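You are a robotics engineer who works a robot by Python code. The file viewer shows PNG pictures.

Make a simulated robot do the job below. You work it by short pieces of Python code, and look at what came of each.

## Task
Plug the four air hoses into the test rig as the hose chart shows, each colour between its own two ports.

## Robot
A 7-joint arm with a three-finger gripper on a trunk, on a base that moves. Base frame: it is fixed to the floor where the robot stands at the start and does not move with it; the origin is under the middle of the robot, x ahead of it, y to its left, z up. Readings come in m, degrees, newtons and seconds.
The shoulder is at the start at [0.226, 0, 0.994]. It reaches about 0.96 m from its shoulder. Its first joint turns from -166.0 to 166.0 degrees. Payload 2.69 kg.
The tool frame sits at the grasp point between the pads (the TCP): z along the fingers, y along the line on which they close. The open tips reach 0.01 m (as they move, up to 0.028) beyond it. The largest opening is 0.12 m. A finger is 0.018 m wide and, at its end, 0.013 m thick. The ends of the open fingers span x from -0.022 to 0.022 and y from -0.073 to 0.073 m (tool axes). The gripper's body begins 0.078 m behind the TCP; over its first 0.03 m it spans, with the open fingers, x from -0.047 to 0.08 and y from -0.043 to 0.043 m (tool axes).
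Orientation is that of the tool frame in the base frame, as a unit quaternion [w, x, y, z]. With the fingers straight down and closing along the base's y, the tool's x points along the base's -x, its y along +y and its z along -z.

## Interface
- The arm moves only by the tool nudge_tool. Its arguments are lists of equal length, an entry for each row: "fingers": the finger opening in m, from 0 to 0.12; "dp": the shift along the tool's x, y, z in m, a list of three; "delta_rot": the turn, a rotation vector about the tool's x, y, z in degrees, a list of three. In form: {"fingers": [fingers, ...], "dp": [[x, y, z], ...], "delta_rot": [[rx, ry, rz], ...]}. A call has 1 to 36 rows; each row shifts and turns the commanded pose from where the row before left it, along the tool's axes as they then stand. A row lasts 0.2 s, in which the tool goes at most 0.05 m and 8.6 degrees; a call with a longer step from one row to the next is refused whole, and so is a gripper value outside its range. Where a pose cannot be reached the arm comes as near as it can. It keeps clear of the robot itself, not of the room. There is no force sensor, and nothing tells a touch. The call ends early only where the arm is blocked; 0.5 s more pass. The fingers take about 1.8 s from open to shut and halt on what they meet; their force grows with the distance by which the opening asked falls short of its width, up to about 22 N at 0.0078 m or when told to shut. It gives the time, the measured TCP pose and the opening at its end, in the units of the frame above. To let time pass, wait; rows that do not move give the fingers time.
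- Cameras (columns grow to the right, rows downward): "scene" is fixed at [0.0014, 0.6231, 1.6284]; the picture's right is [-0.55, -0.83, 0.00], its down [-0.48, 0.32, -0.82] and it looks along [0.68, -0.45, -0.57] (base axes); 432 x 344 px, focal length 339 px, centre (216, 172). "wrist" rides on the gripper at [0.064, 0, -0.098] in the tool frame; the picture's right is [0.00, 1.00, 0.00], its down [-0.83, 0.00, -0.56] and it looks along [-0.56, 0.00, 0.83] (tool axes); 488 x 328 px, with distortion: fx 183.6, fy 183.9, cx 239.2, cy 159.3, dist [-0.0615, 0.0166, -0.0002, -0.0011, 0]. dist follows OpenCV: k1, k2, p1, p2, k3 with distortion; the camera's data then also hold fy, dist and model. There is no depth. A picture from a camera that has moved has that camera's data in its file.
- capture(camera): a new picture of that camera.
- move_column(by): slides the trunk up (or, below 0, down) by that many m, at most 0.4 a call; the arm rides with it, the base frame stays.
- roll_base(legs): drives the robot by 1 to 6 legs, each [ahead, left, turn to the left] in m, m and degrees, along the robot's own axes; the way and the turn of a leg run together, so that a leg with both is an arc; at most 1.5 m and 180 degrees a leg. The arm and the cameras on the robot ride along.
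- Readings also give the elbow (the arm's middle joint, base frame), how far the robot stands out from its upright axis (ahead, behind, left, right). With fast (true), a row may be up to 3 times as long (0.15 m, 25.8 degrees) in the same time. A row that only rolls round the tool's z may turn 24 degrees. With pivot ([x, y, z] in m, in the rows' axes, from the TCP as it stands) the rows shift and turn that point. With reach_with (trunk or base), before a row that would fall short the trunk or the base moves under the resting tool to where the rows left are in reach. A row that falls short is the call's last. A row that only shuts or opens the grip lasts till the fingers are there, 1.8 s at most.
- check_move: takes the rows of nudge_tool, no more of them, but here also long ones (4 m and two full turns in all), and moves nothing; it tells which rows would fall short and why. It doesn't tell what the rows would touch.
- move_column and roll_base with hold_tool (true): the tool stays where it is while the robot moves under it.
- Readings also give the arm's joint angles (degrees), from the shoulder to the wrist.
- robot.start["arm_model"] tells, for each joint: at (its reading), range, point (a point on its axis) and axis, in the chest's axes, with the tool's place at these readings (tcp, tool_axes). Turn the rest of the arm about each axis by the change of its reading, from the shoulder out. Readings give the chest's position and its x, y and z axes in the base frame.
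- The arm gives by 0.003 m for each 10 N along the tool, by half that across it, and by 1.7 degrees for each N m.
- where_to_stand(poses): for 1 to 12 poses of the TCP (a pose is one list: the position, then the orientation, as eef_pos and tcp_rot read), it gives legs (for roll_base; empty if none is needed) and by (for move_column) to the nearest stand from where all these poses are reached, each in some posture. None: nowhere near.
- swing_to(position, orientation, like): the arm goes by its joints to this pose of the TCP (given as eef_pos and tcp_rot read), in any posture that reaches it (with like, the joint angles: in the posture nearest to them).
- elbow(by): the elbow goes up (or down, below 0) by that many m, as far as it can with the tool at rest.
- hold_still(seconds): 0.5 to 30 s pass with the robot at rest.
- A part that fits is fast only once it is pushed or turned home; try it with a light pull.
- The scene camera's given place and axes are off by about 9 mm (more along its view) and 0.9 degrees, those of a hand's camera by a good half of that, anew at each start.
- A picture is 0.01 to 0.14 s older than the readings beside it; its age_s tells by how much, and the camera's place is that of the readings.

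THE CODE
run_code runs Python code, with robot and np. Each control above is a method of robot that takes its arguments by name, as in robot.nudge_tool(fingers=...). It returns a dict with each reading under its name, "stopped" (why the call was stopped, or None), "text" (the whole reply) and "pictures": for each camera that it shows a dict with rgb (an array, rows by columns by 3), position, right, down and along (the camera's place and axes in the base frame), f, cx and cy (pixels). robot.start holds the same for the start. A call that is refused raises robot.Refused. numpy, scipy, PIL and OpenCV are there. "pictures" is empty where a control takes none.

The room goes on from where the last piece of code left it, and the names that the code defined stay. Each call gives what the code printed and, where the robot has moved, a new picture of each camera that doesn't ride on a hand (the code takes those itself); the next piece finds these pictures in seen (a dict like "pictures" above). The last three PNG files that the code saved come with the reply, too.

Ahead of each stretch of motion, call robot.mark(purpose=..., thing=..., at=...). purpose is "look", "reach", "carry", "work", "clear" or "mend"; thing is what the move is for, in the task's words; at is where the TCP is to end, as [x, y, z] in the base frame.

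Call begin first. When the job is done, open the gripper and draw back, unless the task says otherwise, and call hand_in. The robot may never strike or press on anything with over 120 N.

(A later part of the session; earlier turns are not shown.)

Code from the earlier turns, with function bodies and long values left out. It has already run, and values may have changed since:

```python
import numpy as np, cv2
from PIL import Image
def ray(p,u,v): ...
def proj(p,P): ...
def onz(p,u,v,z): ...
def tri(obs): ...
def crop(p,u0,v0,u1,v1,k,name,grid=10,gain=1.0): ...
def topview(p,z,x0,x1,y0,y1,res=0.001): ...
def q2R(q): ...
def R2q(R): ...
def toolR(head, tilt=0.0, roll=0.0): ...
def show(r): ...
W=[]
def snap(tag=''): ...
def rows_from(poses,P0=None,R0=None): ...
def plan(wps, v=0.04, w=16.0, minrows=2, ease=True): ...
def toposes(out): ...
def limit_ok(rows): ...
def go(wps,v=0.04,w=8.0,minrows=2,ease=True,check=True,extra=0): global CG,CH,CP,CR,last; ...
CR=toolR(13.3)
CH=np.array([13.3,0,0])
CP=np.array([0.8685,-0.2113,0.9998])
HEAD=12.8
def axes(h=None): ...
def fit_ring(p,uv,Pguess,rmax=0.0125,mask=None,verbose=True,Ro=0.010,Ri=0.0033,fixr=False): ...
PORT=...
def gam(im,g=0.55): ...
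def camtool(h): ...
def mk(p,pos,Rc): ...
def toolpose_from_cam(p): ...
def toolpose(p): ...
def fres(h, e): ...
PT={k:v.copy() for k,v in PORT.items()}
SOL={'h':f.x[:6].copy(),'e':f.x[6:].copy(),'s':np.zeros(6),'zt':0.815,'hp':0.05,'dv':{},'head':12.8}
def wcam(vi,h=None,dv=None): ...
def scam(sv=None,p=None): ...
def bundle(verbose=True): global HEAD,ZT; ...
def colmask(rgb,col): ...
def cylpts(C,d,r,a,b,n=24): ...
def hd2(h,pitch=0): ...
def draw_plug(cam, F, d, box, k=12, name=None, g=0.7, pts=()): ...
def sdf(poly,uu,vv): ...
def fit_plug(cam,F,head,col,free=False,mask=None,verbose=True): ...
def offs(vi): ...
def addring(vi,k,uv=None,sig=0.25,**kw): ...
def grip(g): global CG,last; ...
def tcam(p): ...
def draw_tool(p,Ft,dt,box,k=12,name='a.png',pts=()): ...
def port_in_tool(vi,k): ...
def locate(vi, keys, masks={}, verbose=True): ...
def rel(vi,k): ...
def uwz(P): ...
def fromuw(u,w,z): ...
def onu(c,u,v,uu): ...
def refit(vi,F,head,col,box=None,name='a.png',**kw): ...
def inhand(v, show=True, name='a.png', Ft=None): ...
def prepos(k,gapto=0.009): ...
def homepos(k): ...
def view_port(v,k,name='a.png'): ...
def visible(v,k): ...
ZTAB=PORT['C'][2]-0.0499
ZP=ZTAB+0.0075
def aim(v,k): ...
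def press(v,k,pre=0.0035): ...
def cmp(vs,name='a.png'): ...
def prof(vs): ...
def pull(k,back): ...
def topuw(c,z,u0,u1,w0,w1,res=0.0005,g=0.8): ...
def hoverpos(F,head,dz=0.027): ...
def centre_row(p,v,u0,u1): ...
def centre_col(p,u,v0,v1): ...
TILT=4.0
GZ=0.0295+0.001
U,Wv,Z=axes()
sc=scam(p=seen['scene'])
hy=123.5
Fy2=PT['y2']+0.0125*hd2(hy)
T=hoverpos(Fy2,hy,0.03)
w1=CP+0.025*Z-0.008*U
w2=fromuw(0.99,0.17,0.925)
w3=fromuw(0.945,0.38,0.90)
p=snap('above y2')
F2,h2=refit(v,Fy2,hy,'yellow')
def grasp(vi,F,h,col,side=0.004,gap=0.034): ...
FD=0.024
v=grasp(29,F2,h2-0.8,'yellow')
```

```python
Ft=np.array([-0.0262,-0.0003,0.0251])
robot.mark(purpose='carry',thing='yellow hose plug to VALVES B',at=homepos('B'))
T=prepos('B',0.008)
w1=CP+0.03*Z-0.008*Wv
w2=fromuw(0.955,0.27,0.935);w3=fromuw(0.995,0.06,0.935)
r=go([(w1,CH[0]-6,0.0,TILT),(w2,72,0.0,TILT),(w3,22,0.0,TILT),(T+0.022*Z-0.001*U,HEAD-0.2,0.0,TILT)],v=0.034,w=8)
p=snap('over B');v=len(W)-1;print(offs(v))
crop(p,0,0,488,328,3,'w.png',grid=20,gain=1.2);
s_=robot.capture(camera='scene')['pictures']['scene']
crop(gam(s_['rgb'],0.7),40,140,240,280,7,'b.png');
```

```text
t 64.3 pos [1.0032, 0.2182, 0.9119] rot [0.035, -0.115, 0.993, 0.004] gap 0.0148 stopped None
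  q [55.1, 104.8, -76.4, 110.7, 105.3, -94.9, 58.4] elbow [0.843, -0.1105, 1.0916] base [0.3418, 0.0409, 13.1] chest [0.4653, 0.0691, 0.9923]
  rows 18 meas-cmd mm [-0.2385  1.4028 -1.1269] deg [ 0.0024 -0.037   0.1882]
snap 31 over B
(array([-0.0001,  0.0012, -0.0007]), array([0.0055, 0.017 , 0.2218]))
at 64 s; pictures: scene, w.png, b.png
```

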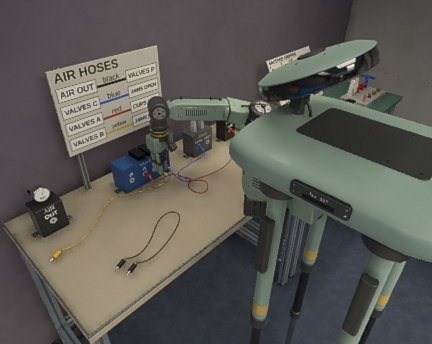

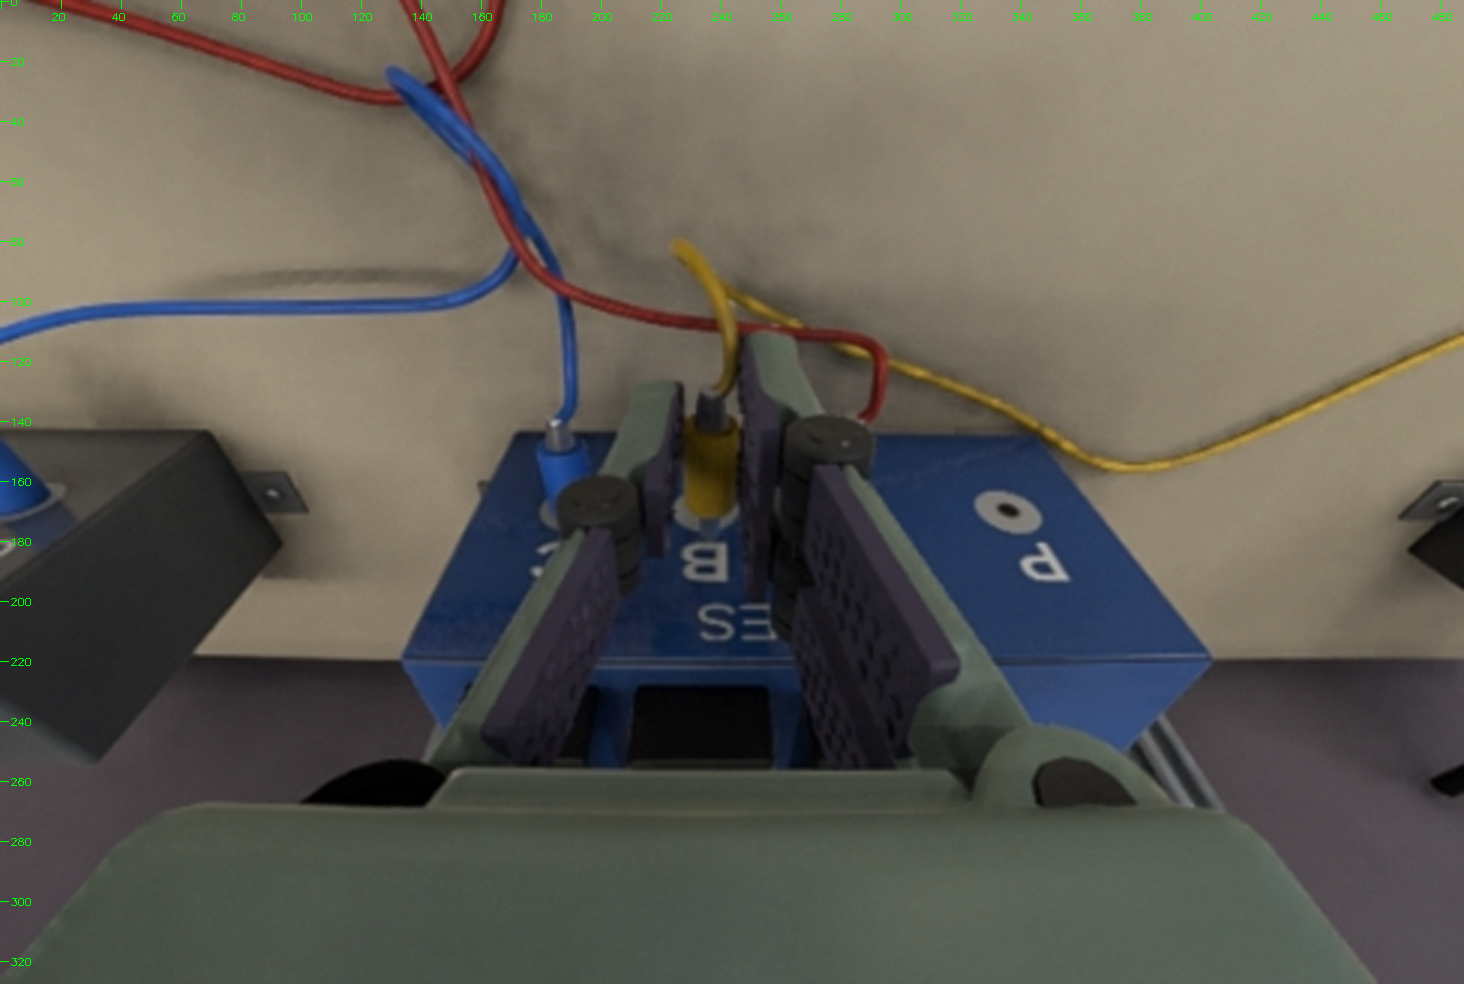

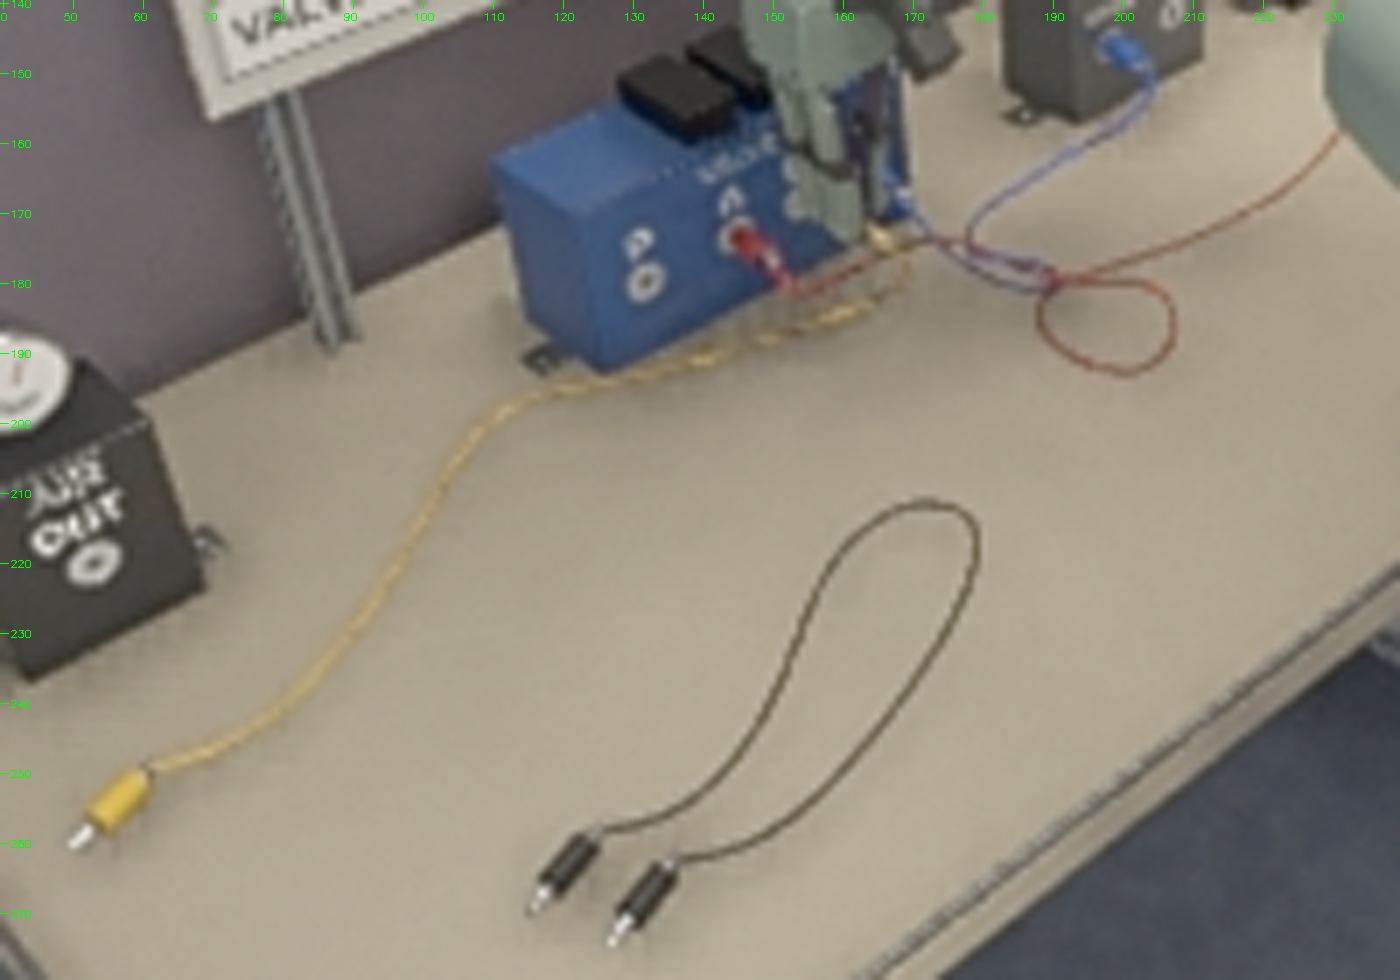

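```python
locate(31,['P']);o,a=offs(31);print(o,a)
T=PORT['B']-(0.008+0.013)*U-toolR(HEAD,TILT)@Ft-o-0.0008*Z
r=go([(T,HEAD-0.2,0.0,TILT)],v=0.014)
p=snap('before B');v=len(W)-1
addring(v,'B',mask=lambda u,v:(u<246)&(v>180));addring(v,'P');addring(31,'P')
fb=bundle(False);U,Wv,Z=axes();print(offs(v),SOL['dv'][v]);aim(v,'B')
view_port(v,'B')
Image.fromarray(np.hstack([crop(gam(W[i]['rgb'],0.55),222,122,251,192,13,None) for i in (10,26,30,v)])).save('b.png')
```

```text
ring [336.3 170. ] -> [335.54 169.85] R [11.17  3.65] rms 4.1
dv [-0.23  0.54  0.32  0.02  0.    0.02] res [0.1 0. ]
[-0.0003  0.0018 -0.0003] [0.0291 0.0179 0.2373]
t 65.4 pos [1.0055, 0.2154, 0.8908] rot [0.035, -0.115, 0.993, 0.003] gap 0.0148 stopped None
  q [55.4, 103.0, -78.3, 111.8, 102.9, -93.7, 58.4] elbow [0.8468, -0.1153, 1.0843] base [0.3418, 0.0409, 13.1] chest [0.4653, 0.0691, 0.9923]
  rows 4 meas-cmd mm [ 1.0509 -0.1625 -0.167 ] deg [-0.1114 -0.05    0.1842]
snap 32 before B
ring [238.2 183.4] -> [238.01 183.45] R [11.31  3.63] rms 3.1
ring [348.8 183.9] -> [348.86 184.05] R [11.13  3.66] rms 4.3
ring [335.6 169.8] -> [335.54 169.85] R [11.2   3.65] rms 4.0
(array([0.0008, 0.    , 0.0001]), array([-0.1327, -0.0315,  0.2586])) [ 0.0496  0.013  -0.1876 -0.0175 -0.0009  0.0071]
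port in tool [-46.3554   1.5344  26.1674] ahead 20.2 lateral [-0.03  1.86 -0.34] axis err deg [0.   0.   0.06]
at 65 s; pictures: scene, a.png, b.png
```

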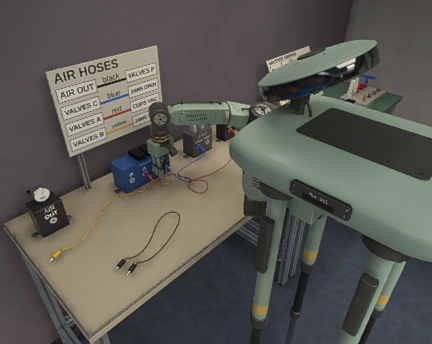

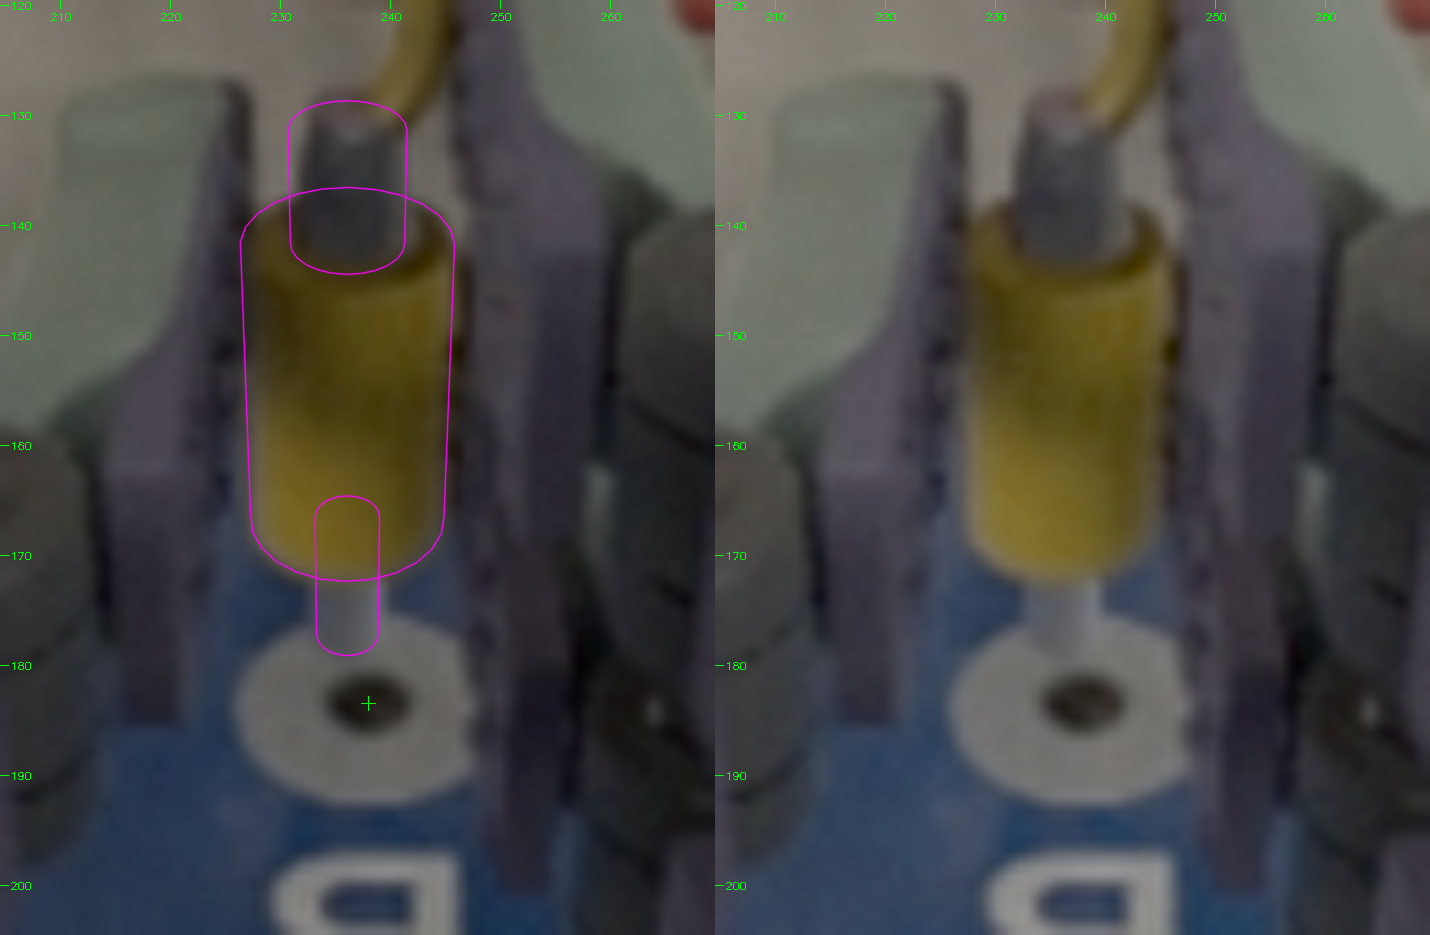

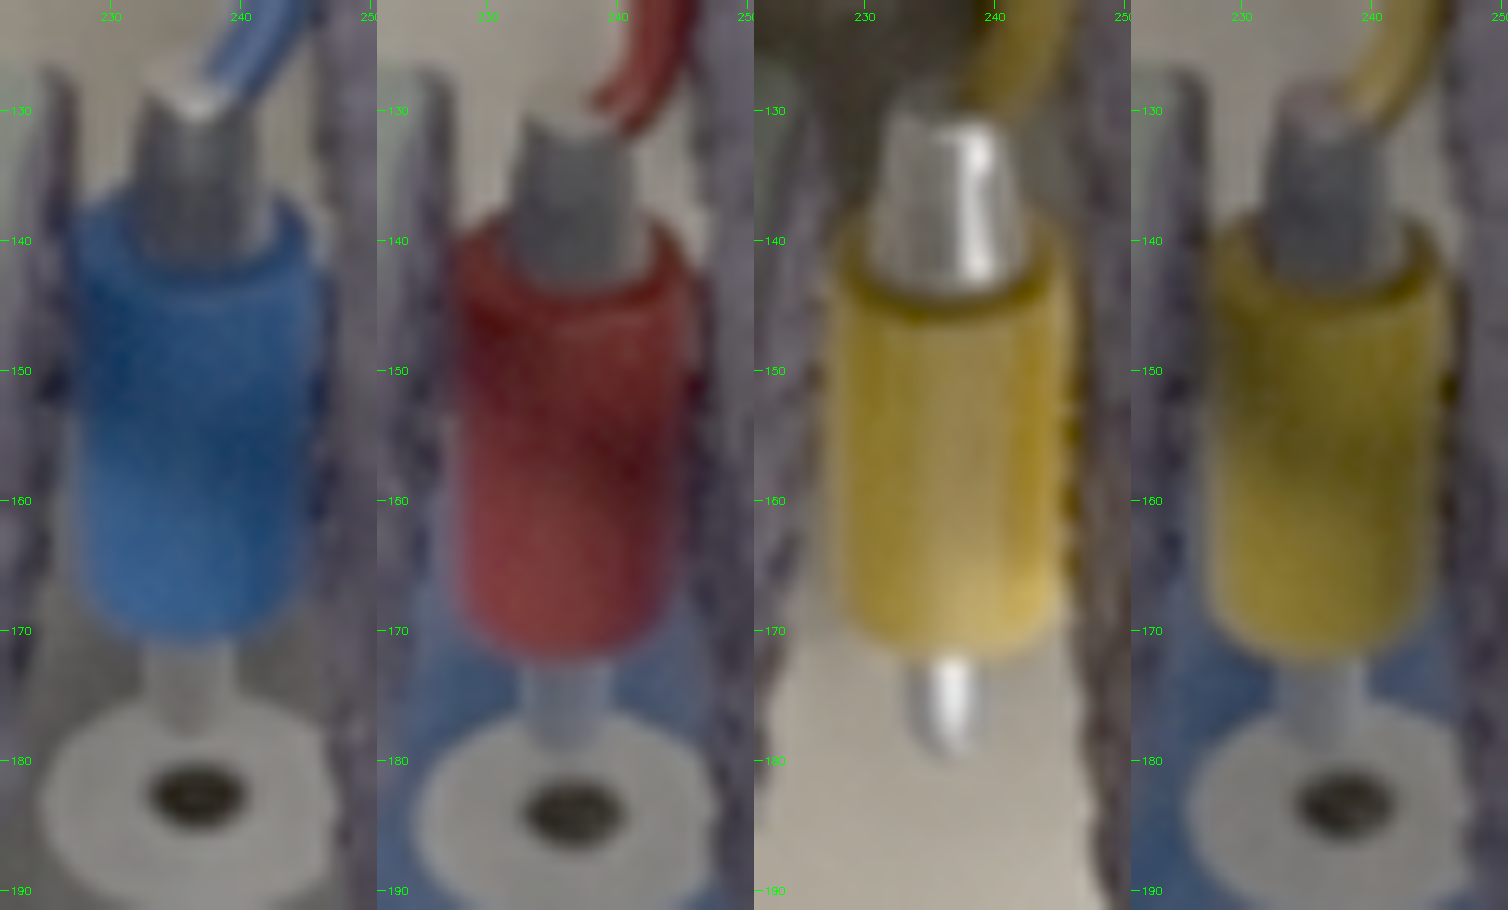

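```python
Ft=np.array([-0.0263,0.0,0.0252])
robot.mark(purpose='work',thing='push yellow hose plug into VALVES B',at=homepos('B'))
v=press(32,'B',pre=0.0042);locate(v,['P']);print(offs(v),rel(v,'B'))
cmp([12,27,v]);prof([27,v]);
```

```text
port in tool [-46.3554   1.5344  26.1674] ahead 20.1 lateral [-0.03  1.56 -0.43] axis err deg [0.   0.   0.06]
t 67.0 pos [1.0236, 0.2229, 0.8935] rot [0.028, -0.114, 0.993, 0.003] gap 0.0148 stopped None
  q [52.7, 102.7, -79.2, 107.0, 102.5, -94.6, 56.2] elbow [0.8546, -0.1031, 1.079] base [0.3418, 0.0409, 13.1] chest [0.4648, 0.069, 0.9924]
  rows 7 meas-cmd mm [-4.154   0.3767  2.099 ] deg [-0.1983  0.747   0.0736]
snap 33 home B
ring [354.2 166.6] -> [354.86 167.56] R [11.08  3.69] rms 4.3
dv [-0.32 -0.49 -0.69 -0.03  0.    0.01] res [-0.1 -0.1]
(array([-0.0034, -0.0006,  0.0008]), array([-0.271 ,  0.6956,  0.2585])) [-26.62  -0.28  25.48]
27 [54. 53. 52. 45. 38. 31. 26. 28. 26. 14. 11. 11. 11. 11.]
33 [63. 61. 58. 55. 44. 28. 26. 21. 15. 13. 13. 16. 32. 40.]
at 67 s; pictures: scene, a.png
```

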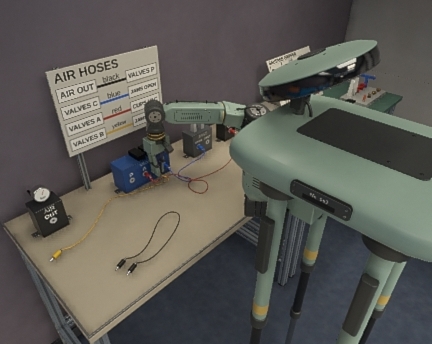

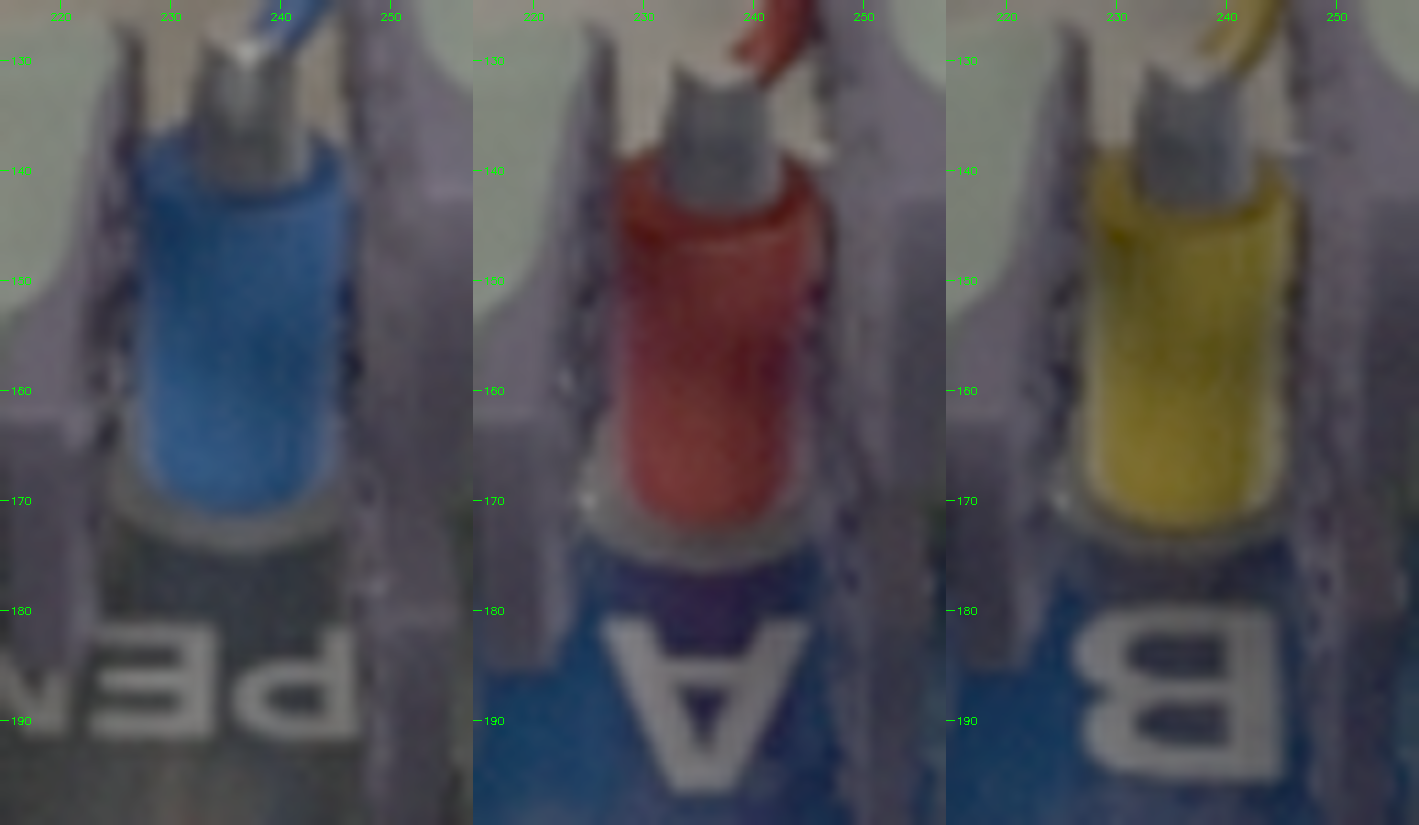

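```python
v=pull('VALVES B',0.0062);locate(v,['P']);print(offs(v),rel(v,'B'))
cmp([33,v]);prof([33,v])
Fy1,hy1=refit(29,PT['y1']+0.0125*hd2(125),125,'yellow',name='b.png',mask=lambda u,v:(u<196)&((v<133)|(u<190)))
print(uwz(Fy1))
sc=scam(p=seen['scene'])
Image.fromarray(topuw(sc,ZTAB+0.003,0.72,1.14,-0.25,0.52,res=0.0006)).save('top.png')
```

```text
t 67.9 pos [1.0233, 0.2228, 0.893] rot [0.036, -0.116, 0.993, 0.003] gap 0.0148 stopped None
  q [53.4, 103.2, -79.3, 108.0, 102.4, -93.5, 56.4] elbow [0.8502, -0.1053, 1.0811] base [0.342, 0.041, 13.1] chest [0.4661, 0.0691, 0.9925]
  rows 4 meas-cmd mm [1.5817 1.6947 1.599 ] deg [-0.1023 -0.1642  0.2974]
snap 34 pull VALVES B
ring [353.9 166.8] -> [354.74 167.44] R [11.13  3.69] rms 3.9
dv [-0.08 -0.53 -0.6  -0.03  0.    0.  ] res [-0.1 -0.1]
(array([0.0027, 0.0008, 0.0004]), array([-0.0222, -0.1177,  0.4468])) [-26.23  -0.36  25.44]
33 [63. 61. 58. 55. 44. 28. 26. 21. 15. 13. 13. 16. 32. 40.]
34 [64. 63. 60. 56. 44. 28. 27. 25. 17. 14. 13. 13. 24. 41.]
plug F [0.8386 0.6622 0.8258] head 126.0 [] rms 0.12
[0.9678 0.4528 0.8258]
at 68 s; pictures: scene, a.png, b.png, top.png
```

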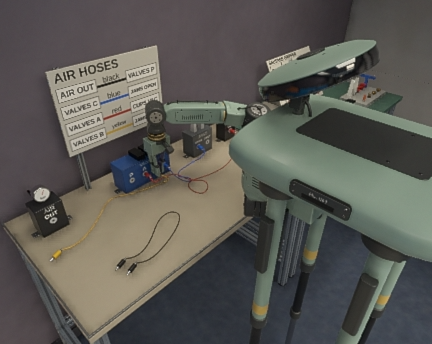

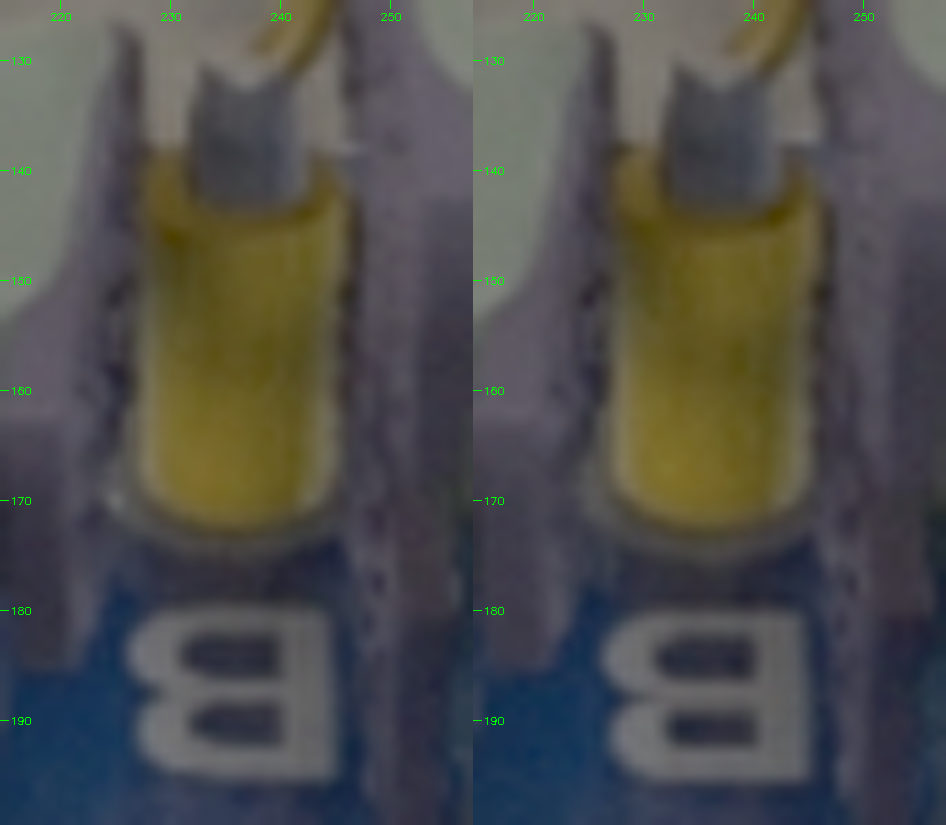

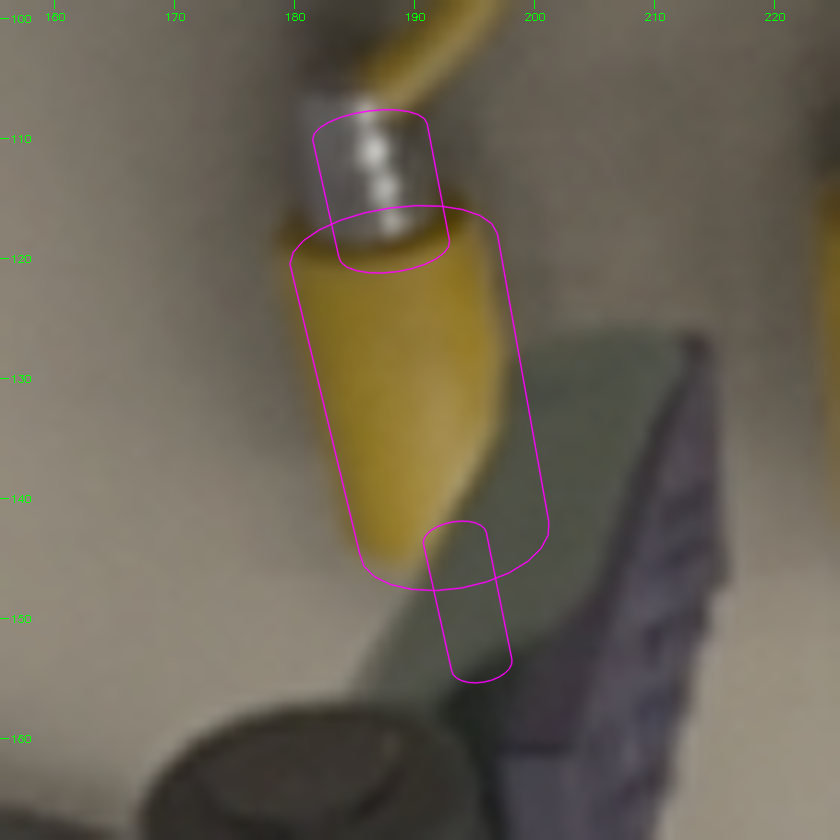

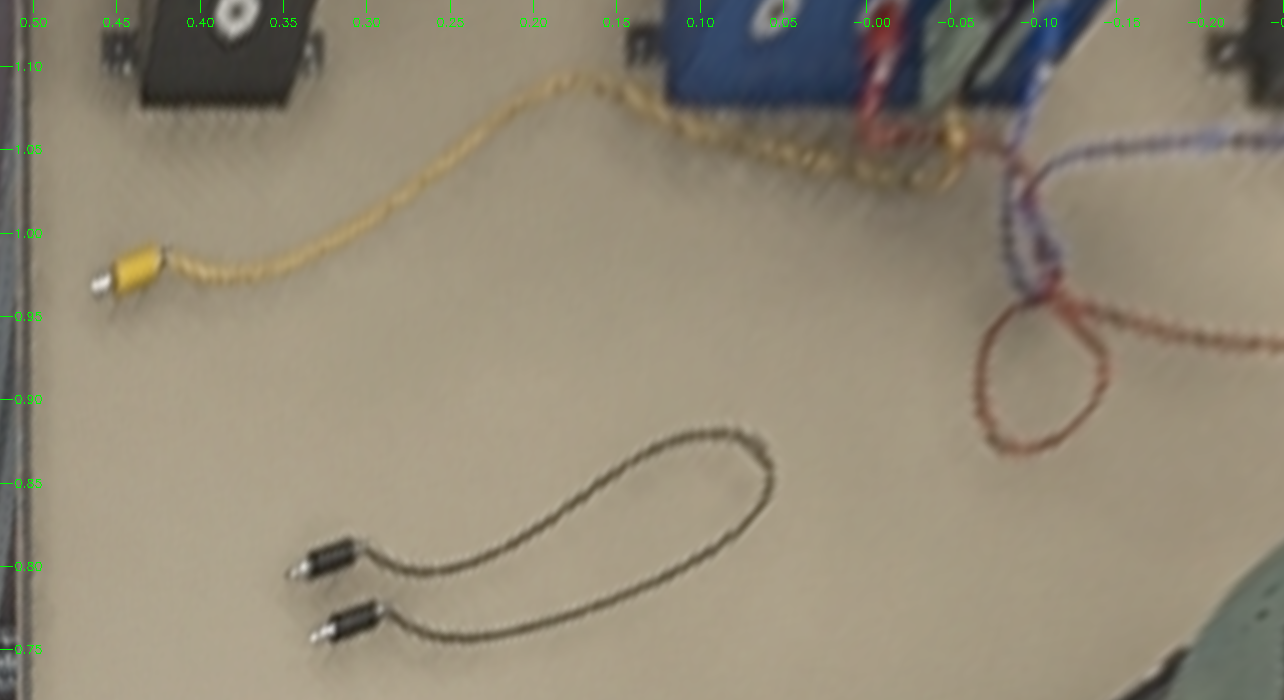

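```python
robot.mark(purpose='clear',thing='yellow hose plug in VALVES B',at=[float(x) for x in CP+np.array([0,0,0.03])])
grip(0.028)
hy=125.0;Fy1=Fy1+0.001*hd2(35)-0.001*hd2(125)
T=hoverpos(Fy1,hy,0.03)-np.array([-0.002,0.003,-0.001])
robot.mark(purpose='reach',thing='second yellow hose plug',at=[float(x) for x in hoverpos(Fy1,hy,0)])
w1=CP+0.03*Z-0.006*U
w2=fromuw(1.0,0.14,0.93);w3=fromuw(0.975,0.38,0.902)
r=go([(w1,CH[0],0.028,TILT),(w2,52,0.034,TILT),(w3,114,0.042,TILT),(T,hy,0.042,TILT)],v=0.036,w=8.2)
p=snap('above y1');v=len(W)-1;print(offs(v))
F2,h2=refit(v,Fy1,hy,'yellow')
crop(p,0,0,488,328,3,'w.png',grid=20,gain=1.2);
```

```text
t 68.7 pos [1.0211, 0.2215, 0.8923] rot [0.037, -0.116, 0.993, 0.006] gap 0.0276 stopped None
  q [53.7, 103.2, -79.1, 108.3, 102.6, -93.6, 56.5] elbow [0.8507, -0.1058, 1.0818] base [0.3418, 0.0409, 13.1] chest [0.4651, 0.0699, 0.9919]
t 72.5 pos [0.8528, 0.6416, 0.8789] rot [-0.015, 0.887, -0.461, -0.028] gap 0.0416 stopped None
  q [-11.4, 98.6, -83.1, 71.6, 97.8, -96.0, -27.6] elbow [0.8717, 0.2729, 1.0514] base [0.3418, 0.0409, 13.1] chest [0.4644, 0.0684, 0.9936]
  rows 17 meas-cmd mm [-2.9289  2.5202 -0.9177] deg [-0.2688 -0.2441  0.074 ]
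snap 35 above y1
(array([-0.0024,  0.0022, -0.0002]), array([-0.2719, -0.2789,  0.2539]))
plug F [0.8404 0.663  0.8258] head 126.1 [] rms 0.11
at 73 s; pictures: scene, a.png, w.png
```

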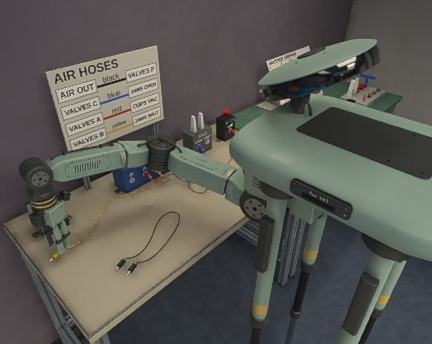

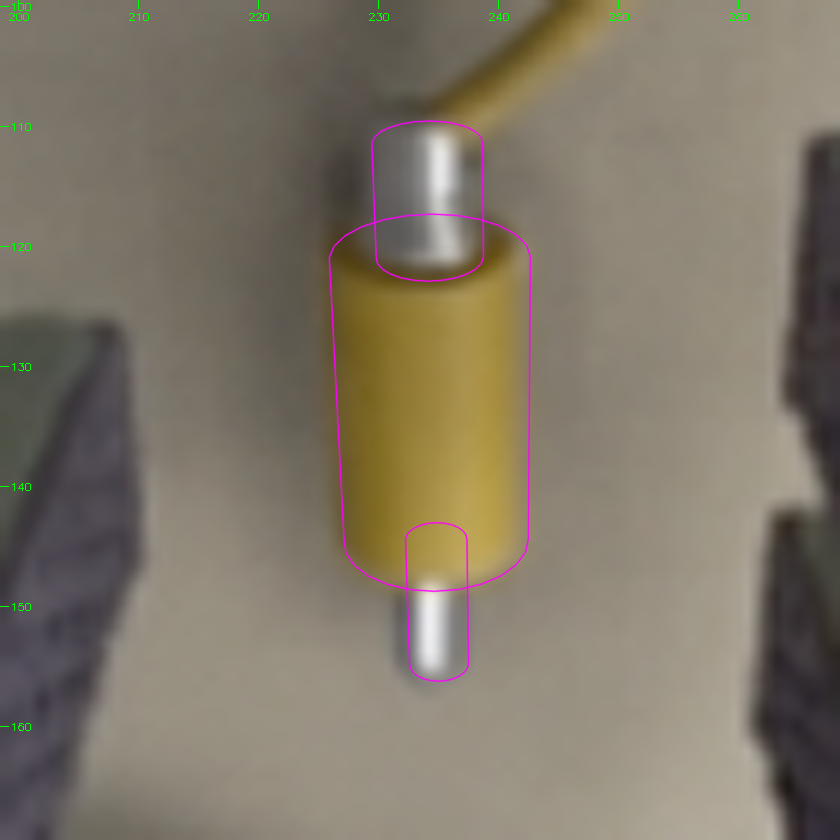

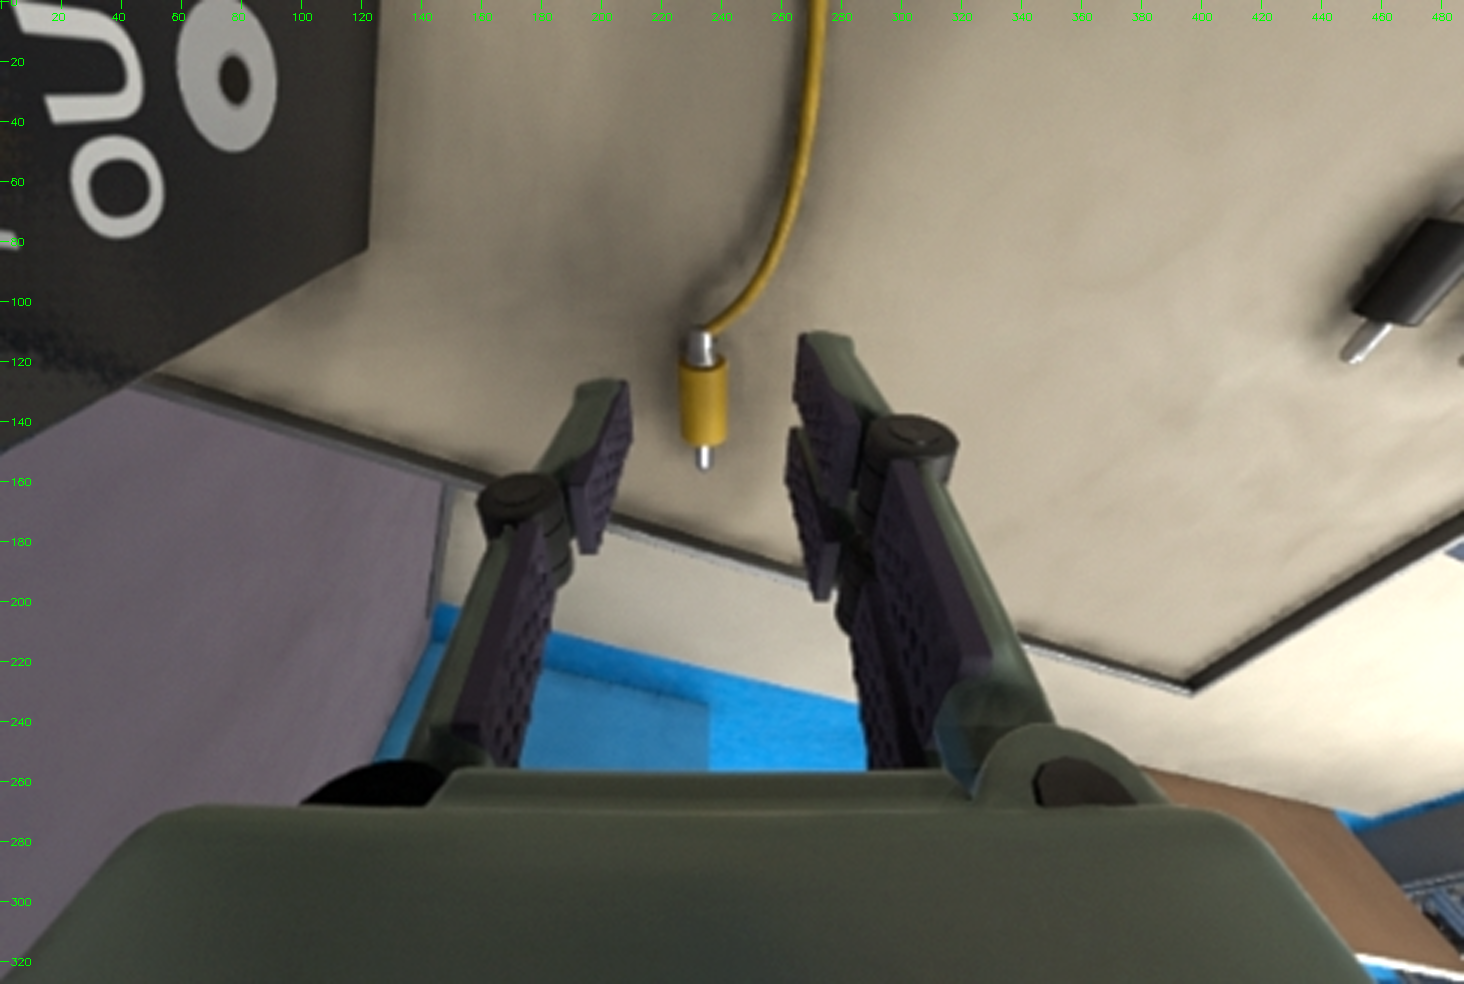

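```python
addring(35,'AIR',uv=(77.5,25.5))
v=grasp(35,F2-0.0004*hd2(h2+90),h2-0.8,'yellow',side=0,gap=0.042);print(offs(v),wcam(v)['P'][2]-ZTAB-0.0295)
Image.fromarray(np.hstack([crop(gam(W[i]['rgb'],0.55),222,122,251,192,13,None) for i in (9,15,30,v)])).save('b.png')
```

```text
ring [77.5 25.5] -> [77.24 25.97] R [10.87  3.54] rms 6.8
shift mm [ 1.037  -2.3768 31.6482]
t 73.5 pos [0.8566, 0.6427, 0.8505] rot [-0.017, 0.886, -0.462, -0.029] gap 0.0416 stopped None
  q [-10.7, 97.1, -85.3, 72.7, 96.9, -93.2, -27.5] elbow [0.8754, 0.2716, 1.0382] base [0.3419, 0.0409, 13.1] chest [0.4657, 0.069, 0.992]
  rows 4 meas-cmd mm [-0.403   1.2959  2.3257] deg [-0.0143 -0.2429 -0.1814]
t 74.5 pos [0.8561, 0.6408, 0.8497] rot [-0.015, 0.886, -0.462, -0.028] gap 0.0146 stopped None
  q [-10.8, 97.0, -85.3, 72.5, 97.0, -93.4, -27.5] elbow [0.8773, 0.2678, 1.0406] base [0.3418, 0.0409, 13.1] chest [0.4656, 0.0689, 0.9921]
snap 36 gripped yellow
(array([-0.0005, -0.0011,  0.0013]), array([-0.2991, -0.2354, -0.0828])) 0.0016392815089024404
at 75 s; pictures: scene, b.png
```

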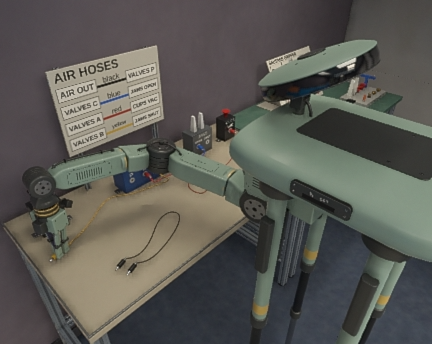

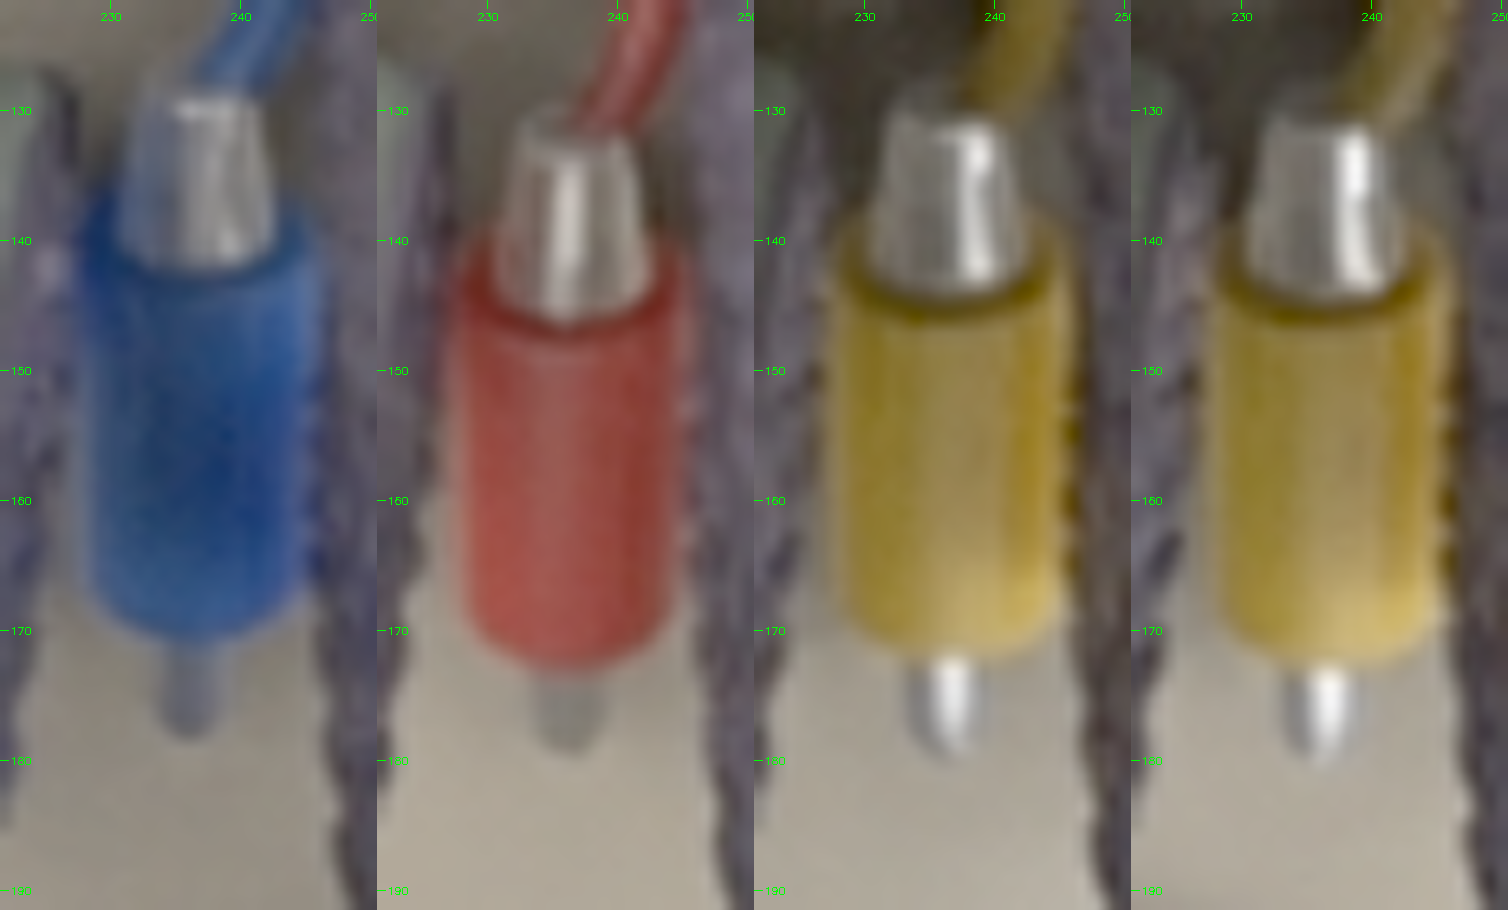

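```python
Ft=np.array([-0.0269,0.0,0.0254])
robot.mark(purpose='carry',thing='yellow hose plug to JAWS SHUT',at=homepos('SHUT'))
T=prepos('SHUT',0.009)-np.array([0.0012,-0.0003,0])
w1=CP+0.03*Z-0.008*Wv-0.003*U
w2=fromuw(0.935,0.27,0.955);w3=fromuw(0.905,0.02,0.985);w4=fromuw(0.93,-0.22,0.955);w5=fromuw(1.0,-0.315,0.905)
r=go([(w1,CH[0]-5,0.0,TILT),(w2,82,0.0,TILT),(w3,38,0.0,TILT),(w4,16,0.0,TILT),(w5,HEAD-0.15,0.0,TILT),(T,HEAD-0.15,0.0,TILT)],v=0.036,w=8)
p=snap('before SHUT');v=len(W)-1;print(offs(v))
view_port(v,'SHUT');crop(p,0,0,488,328,3,'w.png',grid=20,gain=1.2);
s_=robot.capture(camera='scene')['pictures']['scene']
crop(gam(s_['rgb'],0.7),100,125,250,245,9,'b.png');
```

```text
t 80.3 pos [1.0721, -0.0715, 0.8899] rot [0.035, -0.113, 0.993, 0.005] gap 0.0146 stopped None
  q [80.4, 98.1, -78.1, 95.5, 98.1, -97.1, 16.9] elbow [0.7332, -0.2225, 1.0503] base [0.3418, 0.0409, 13.1] chest [0.4652, 0.0683, 0.9942]
  rows 26 meas-cmd mm [ 2.3347  2.1062 -1.4437] deg [ 0.1241 -0.0231 -0.083 ]
snap 37 before SHUT
(array([ 0.0028,  0.0022, -0.0009]), array([ 0.0828, -0.0121,  0.0745]))
at 80 s; pictures: scene, a.png, w.png, b.png
```

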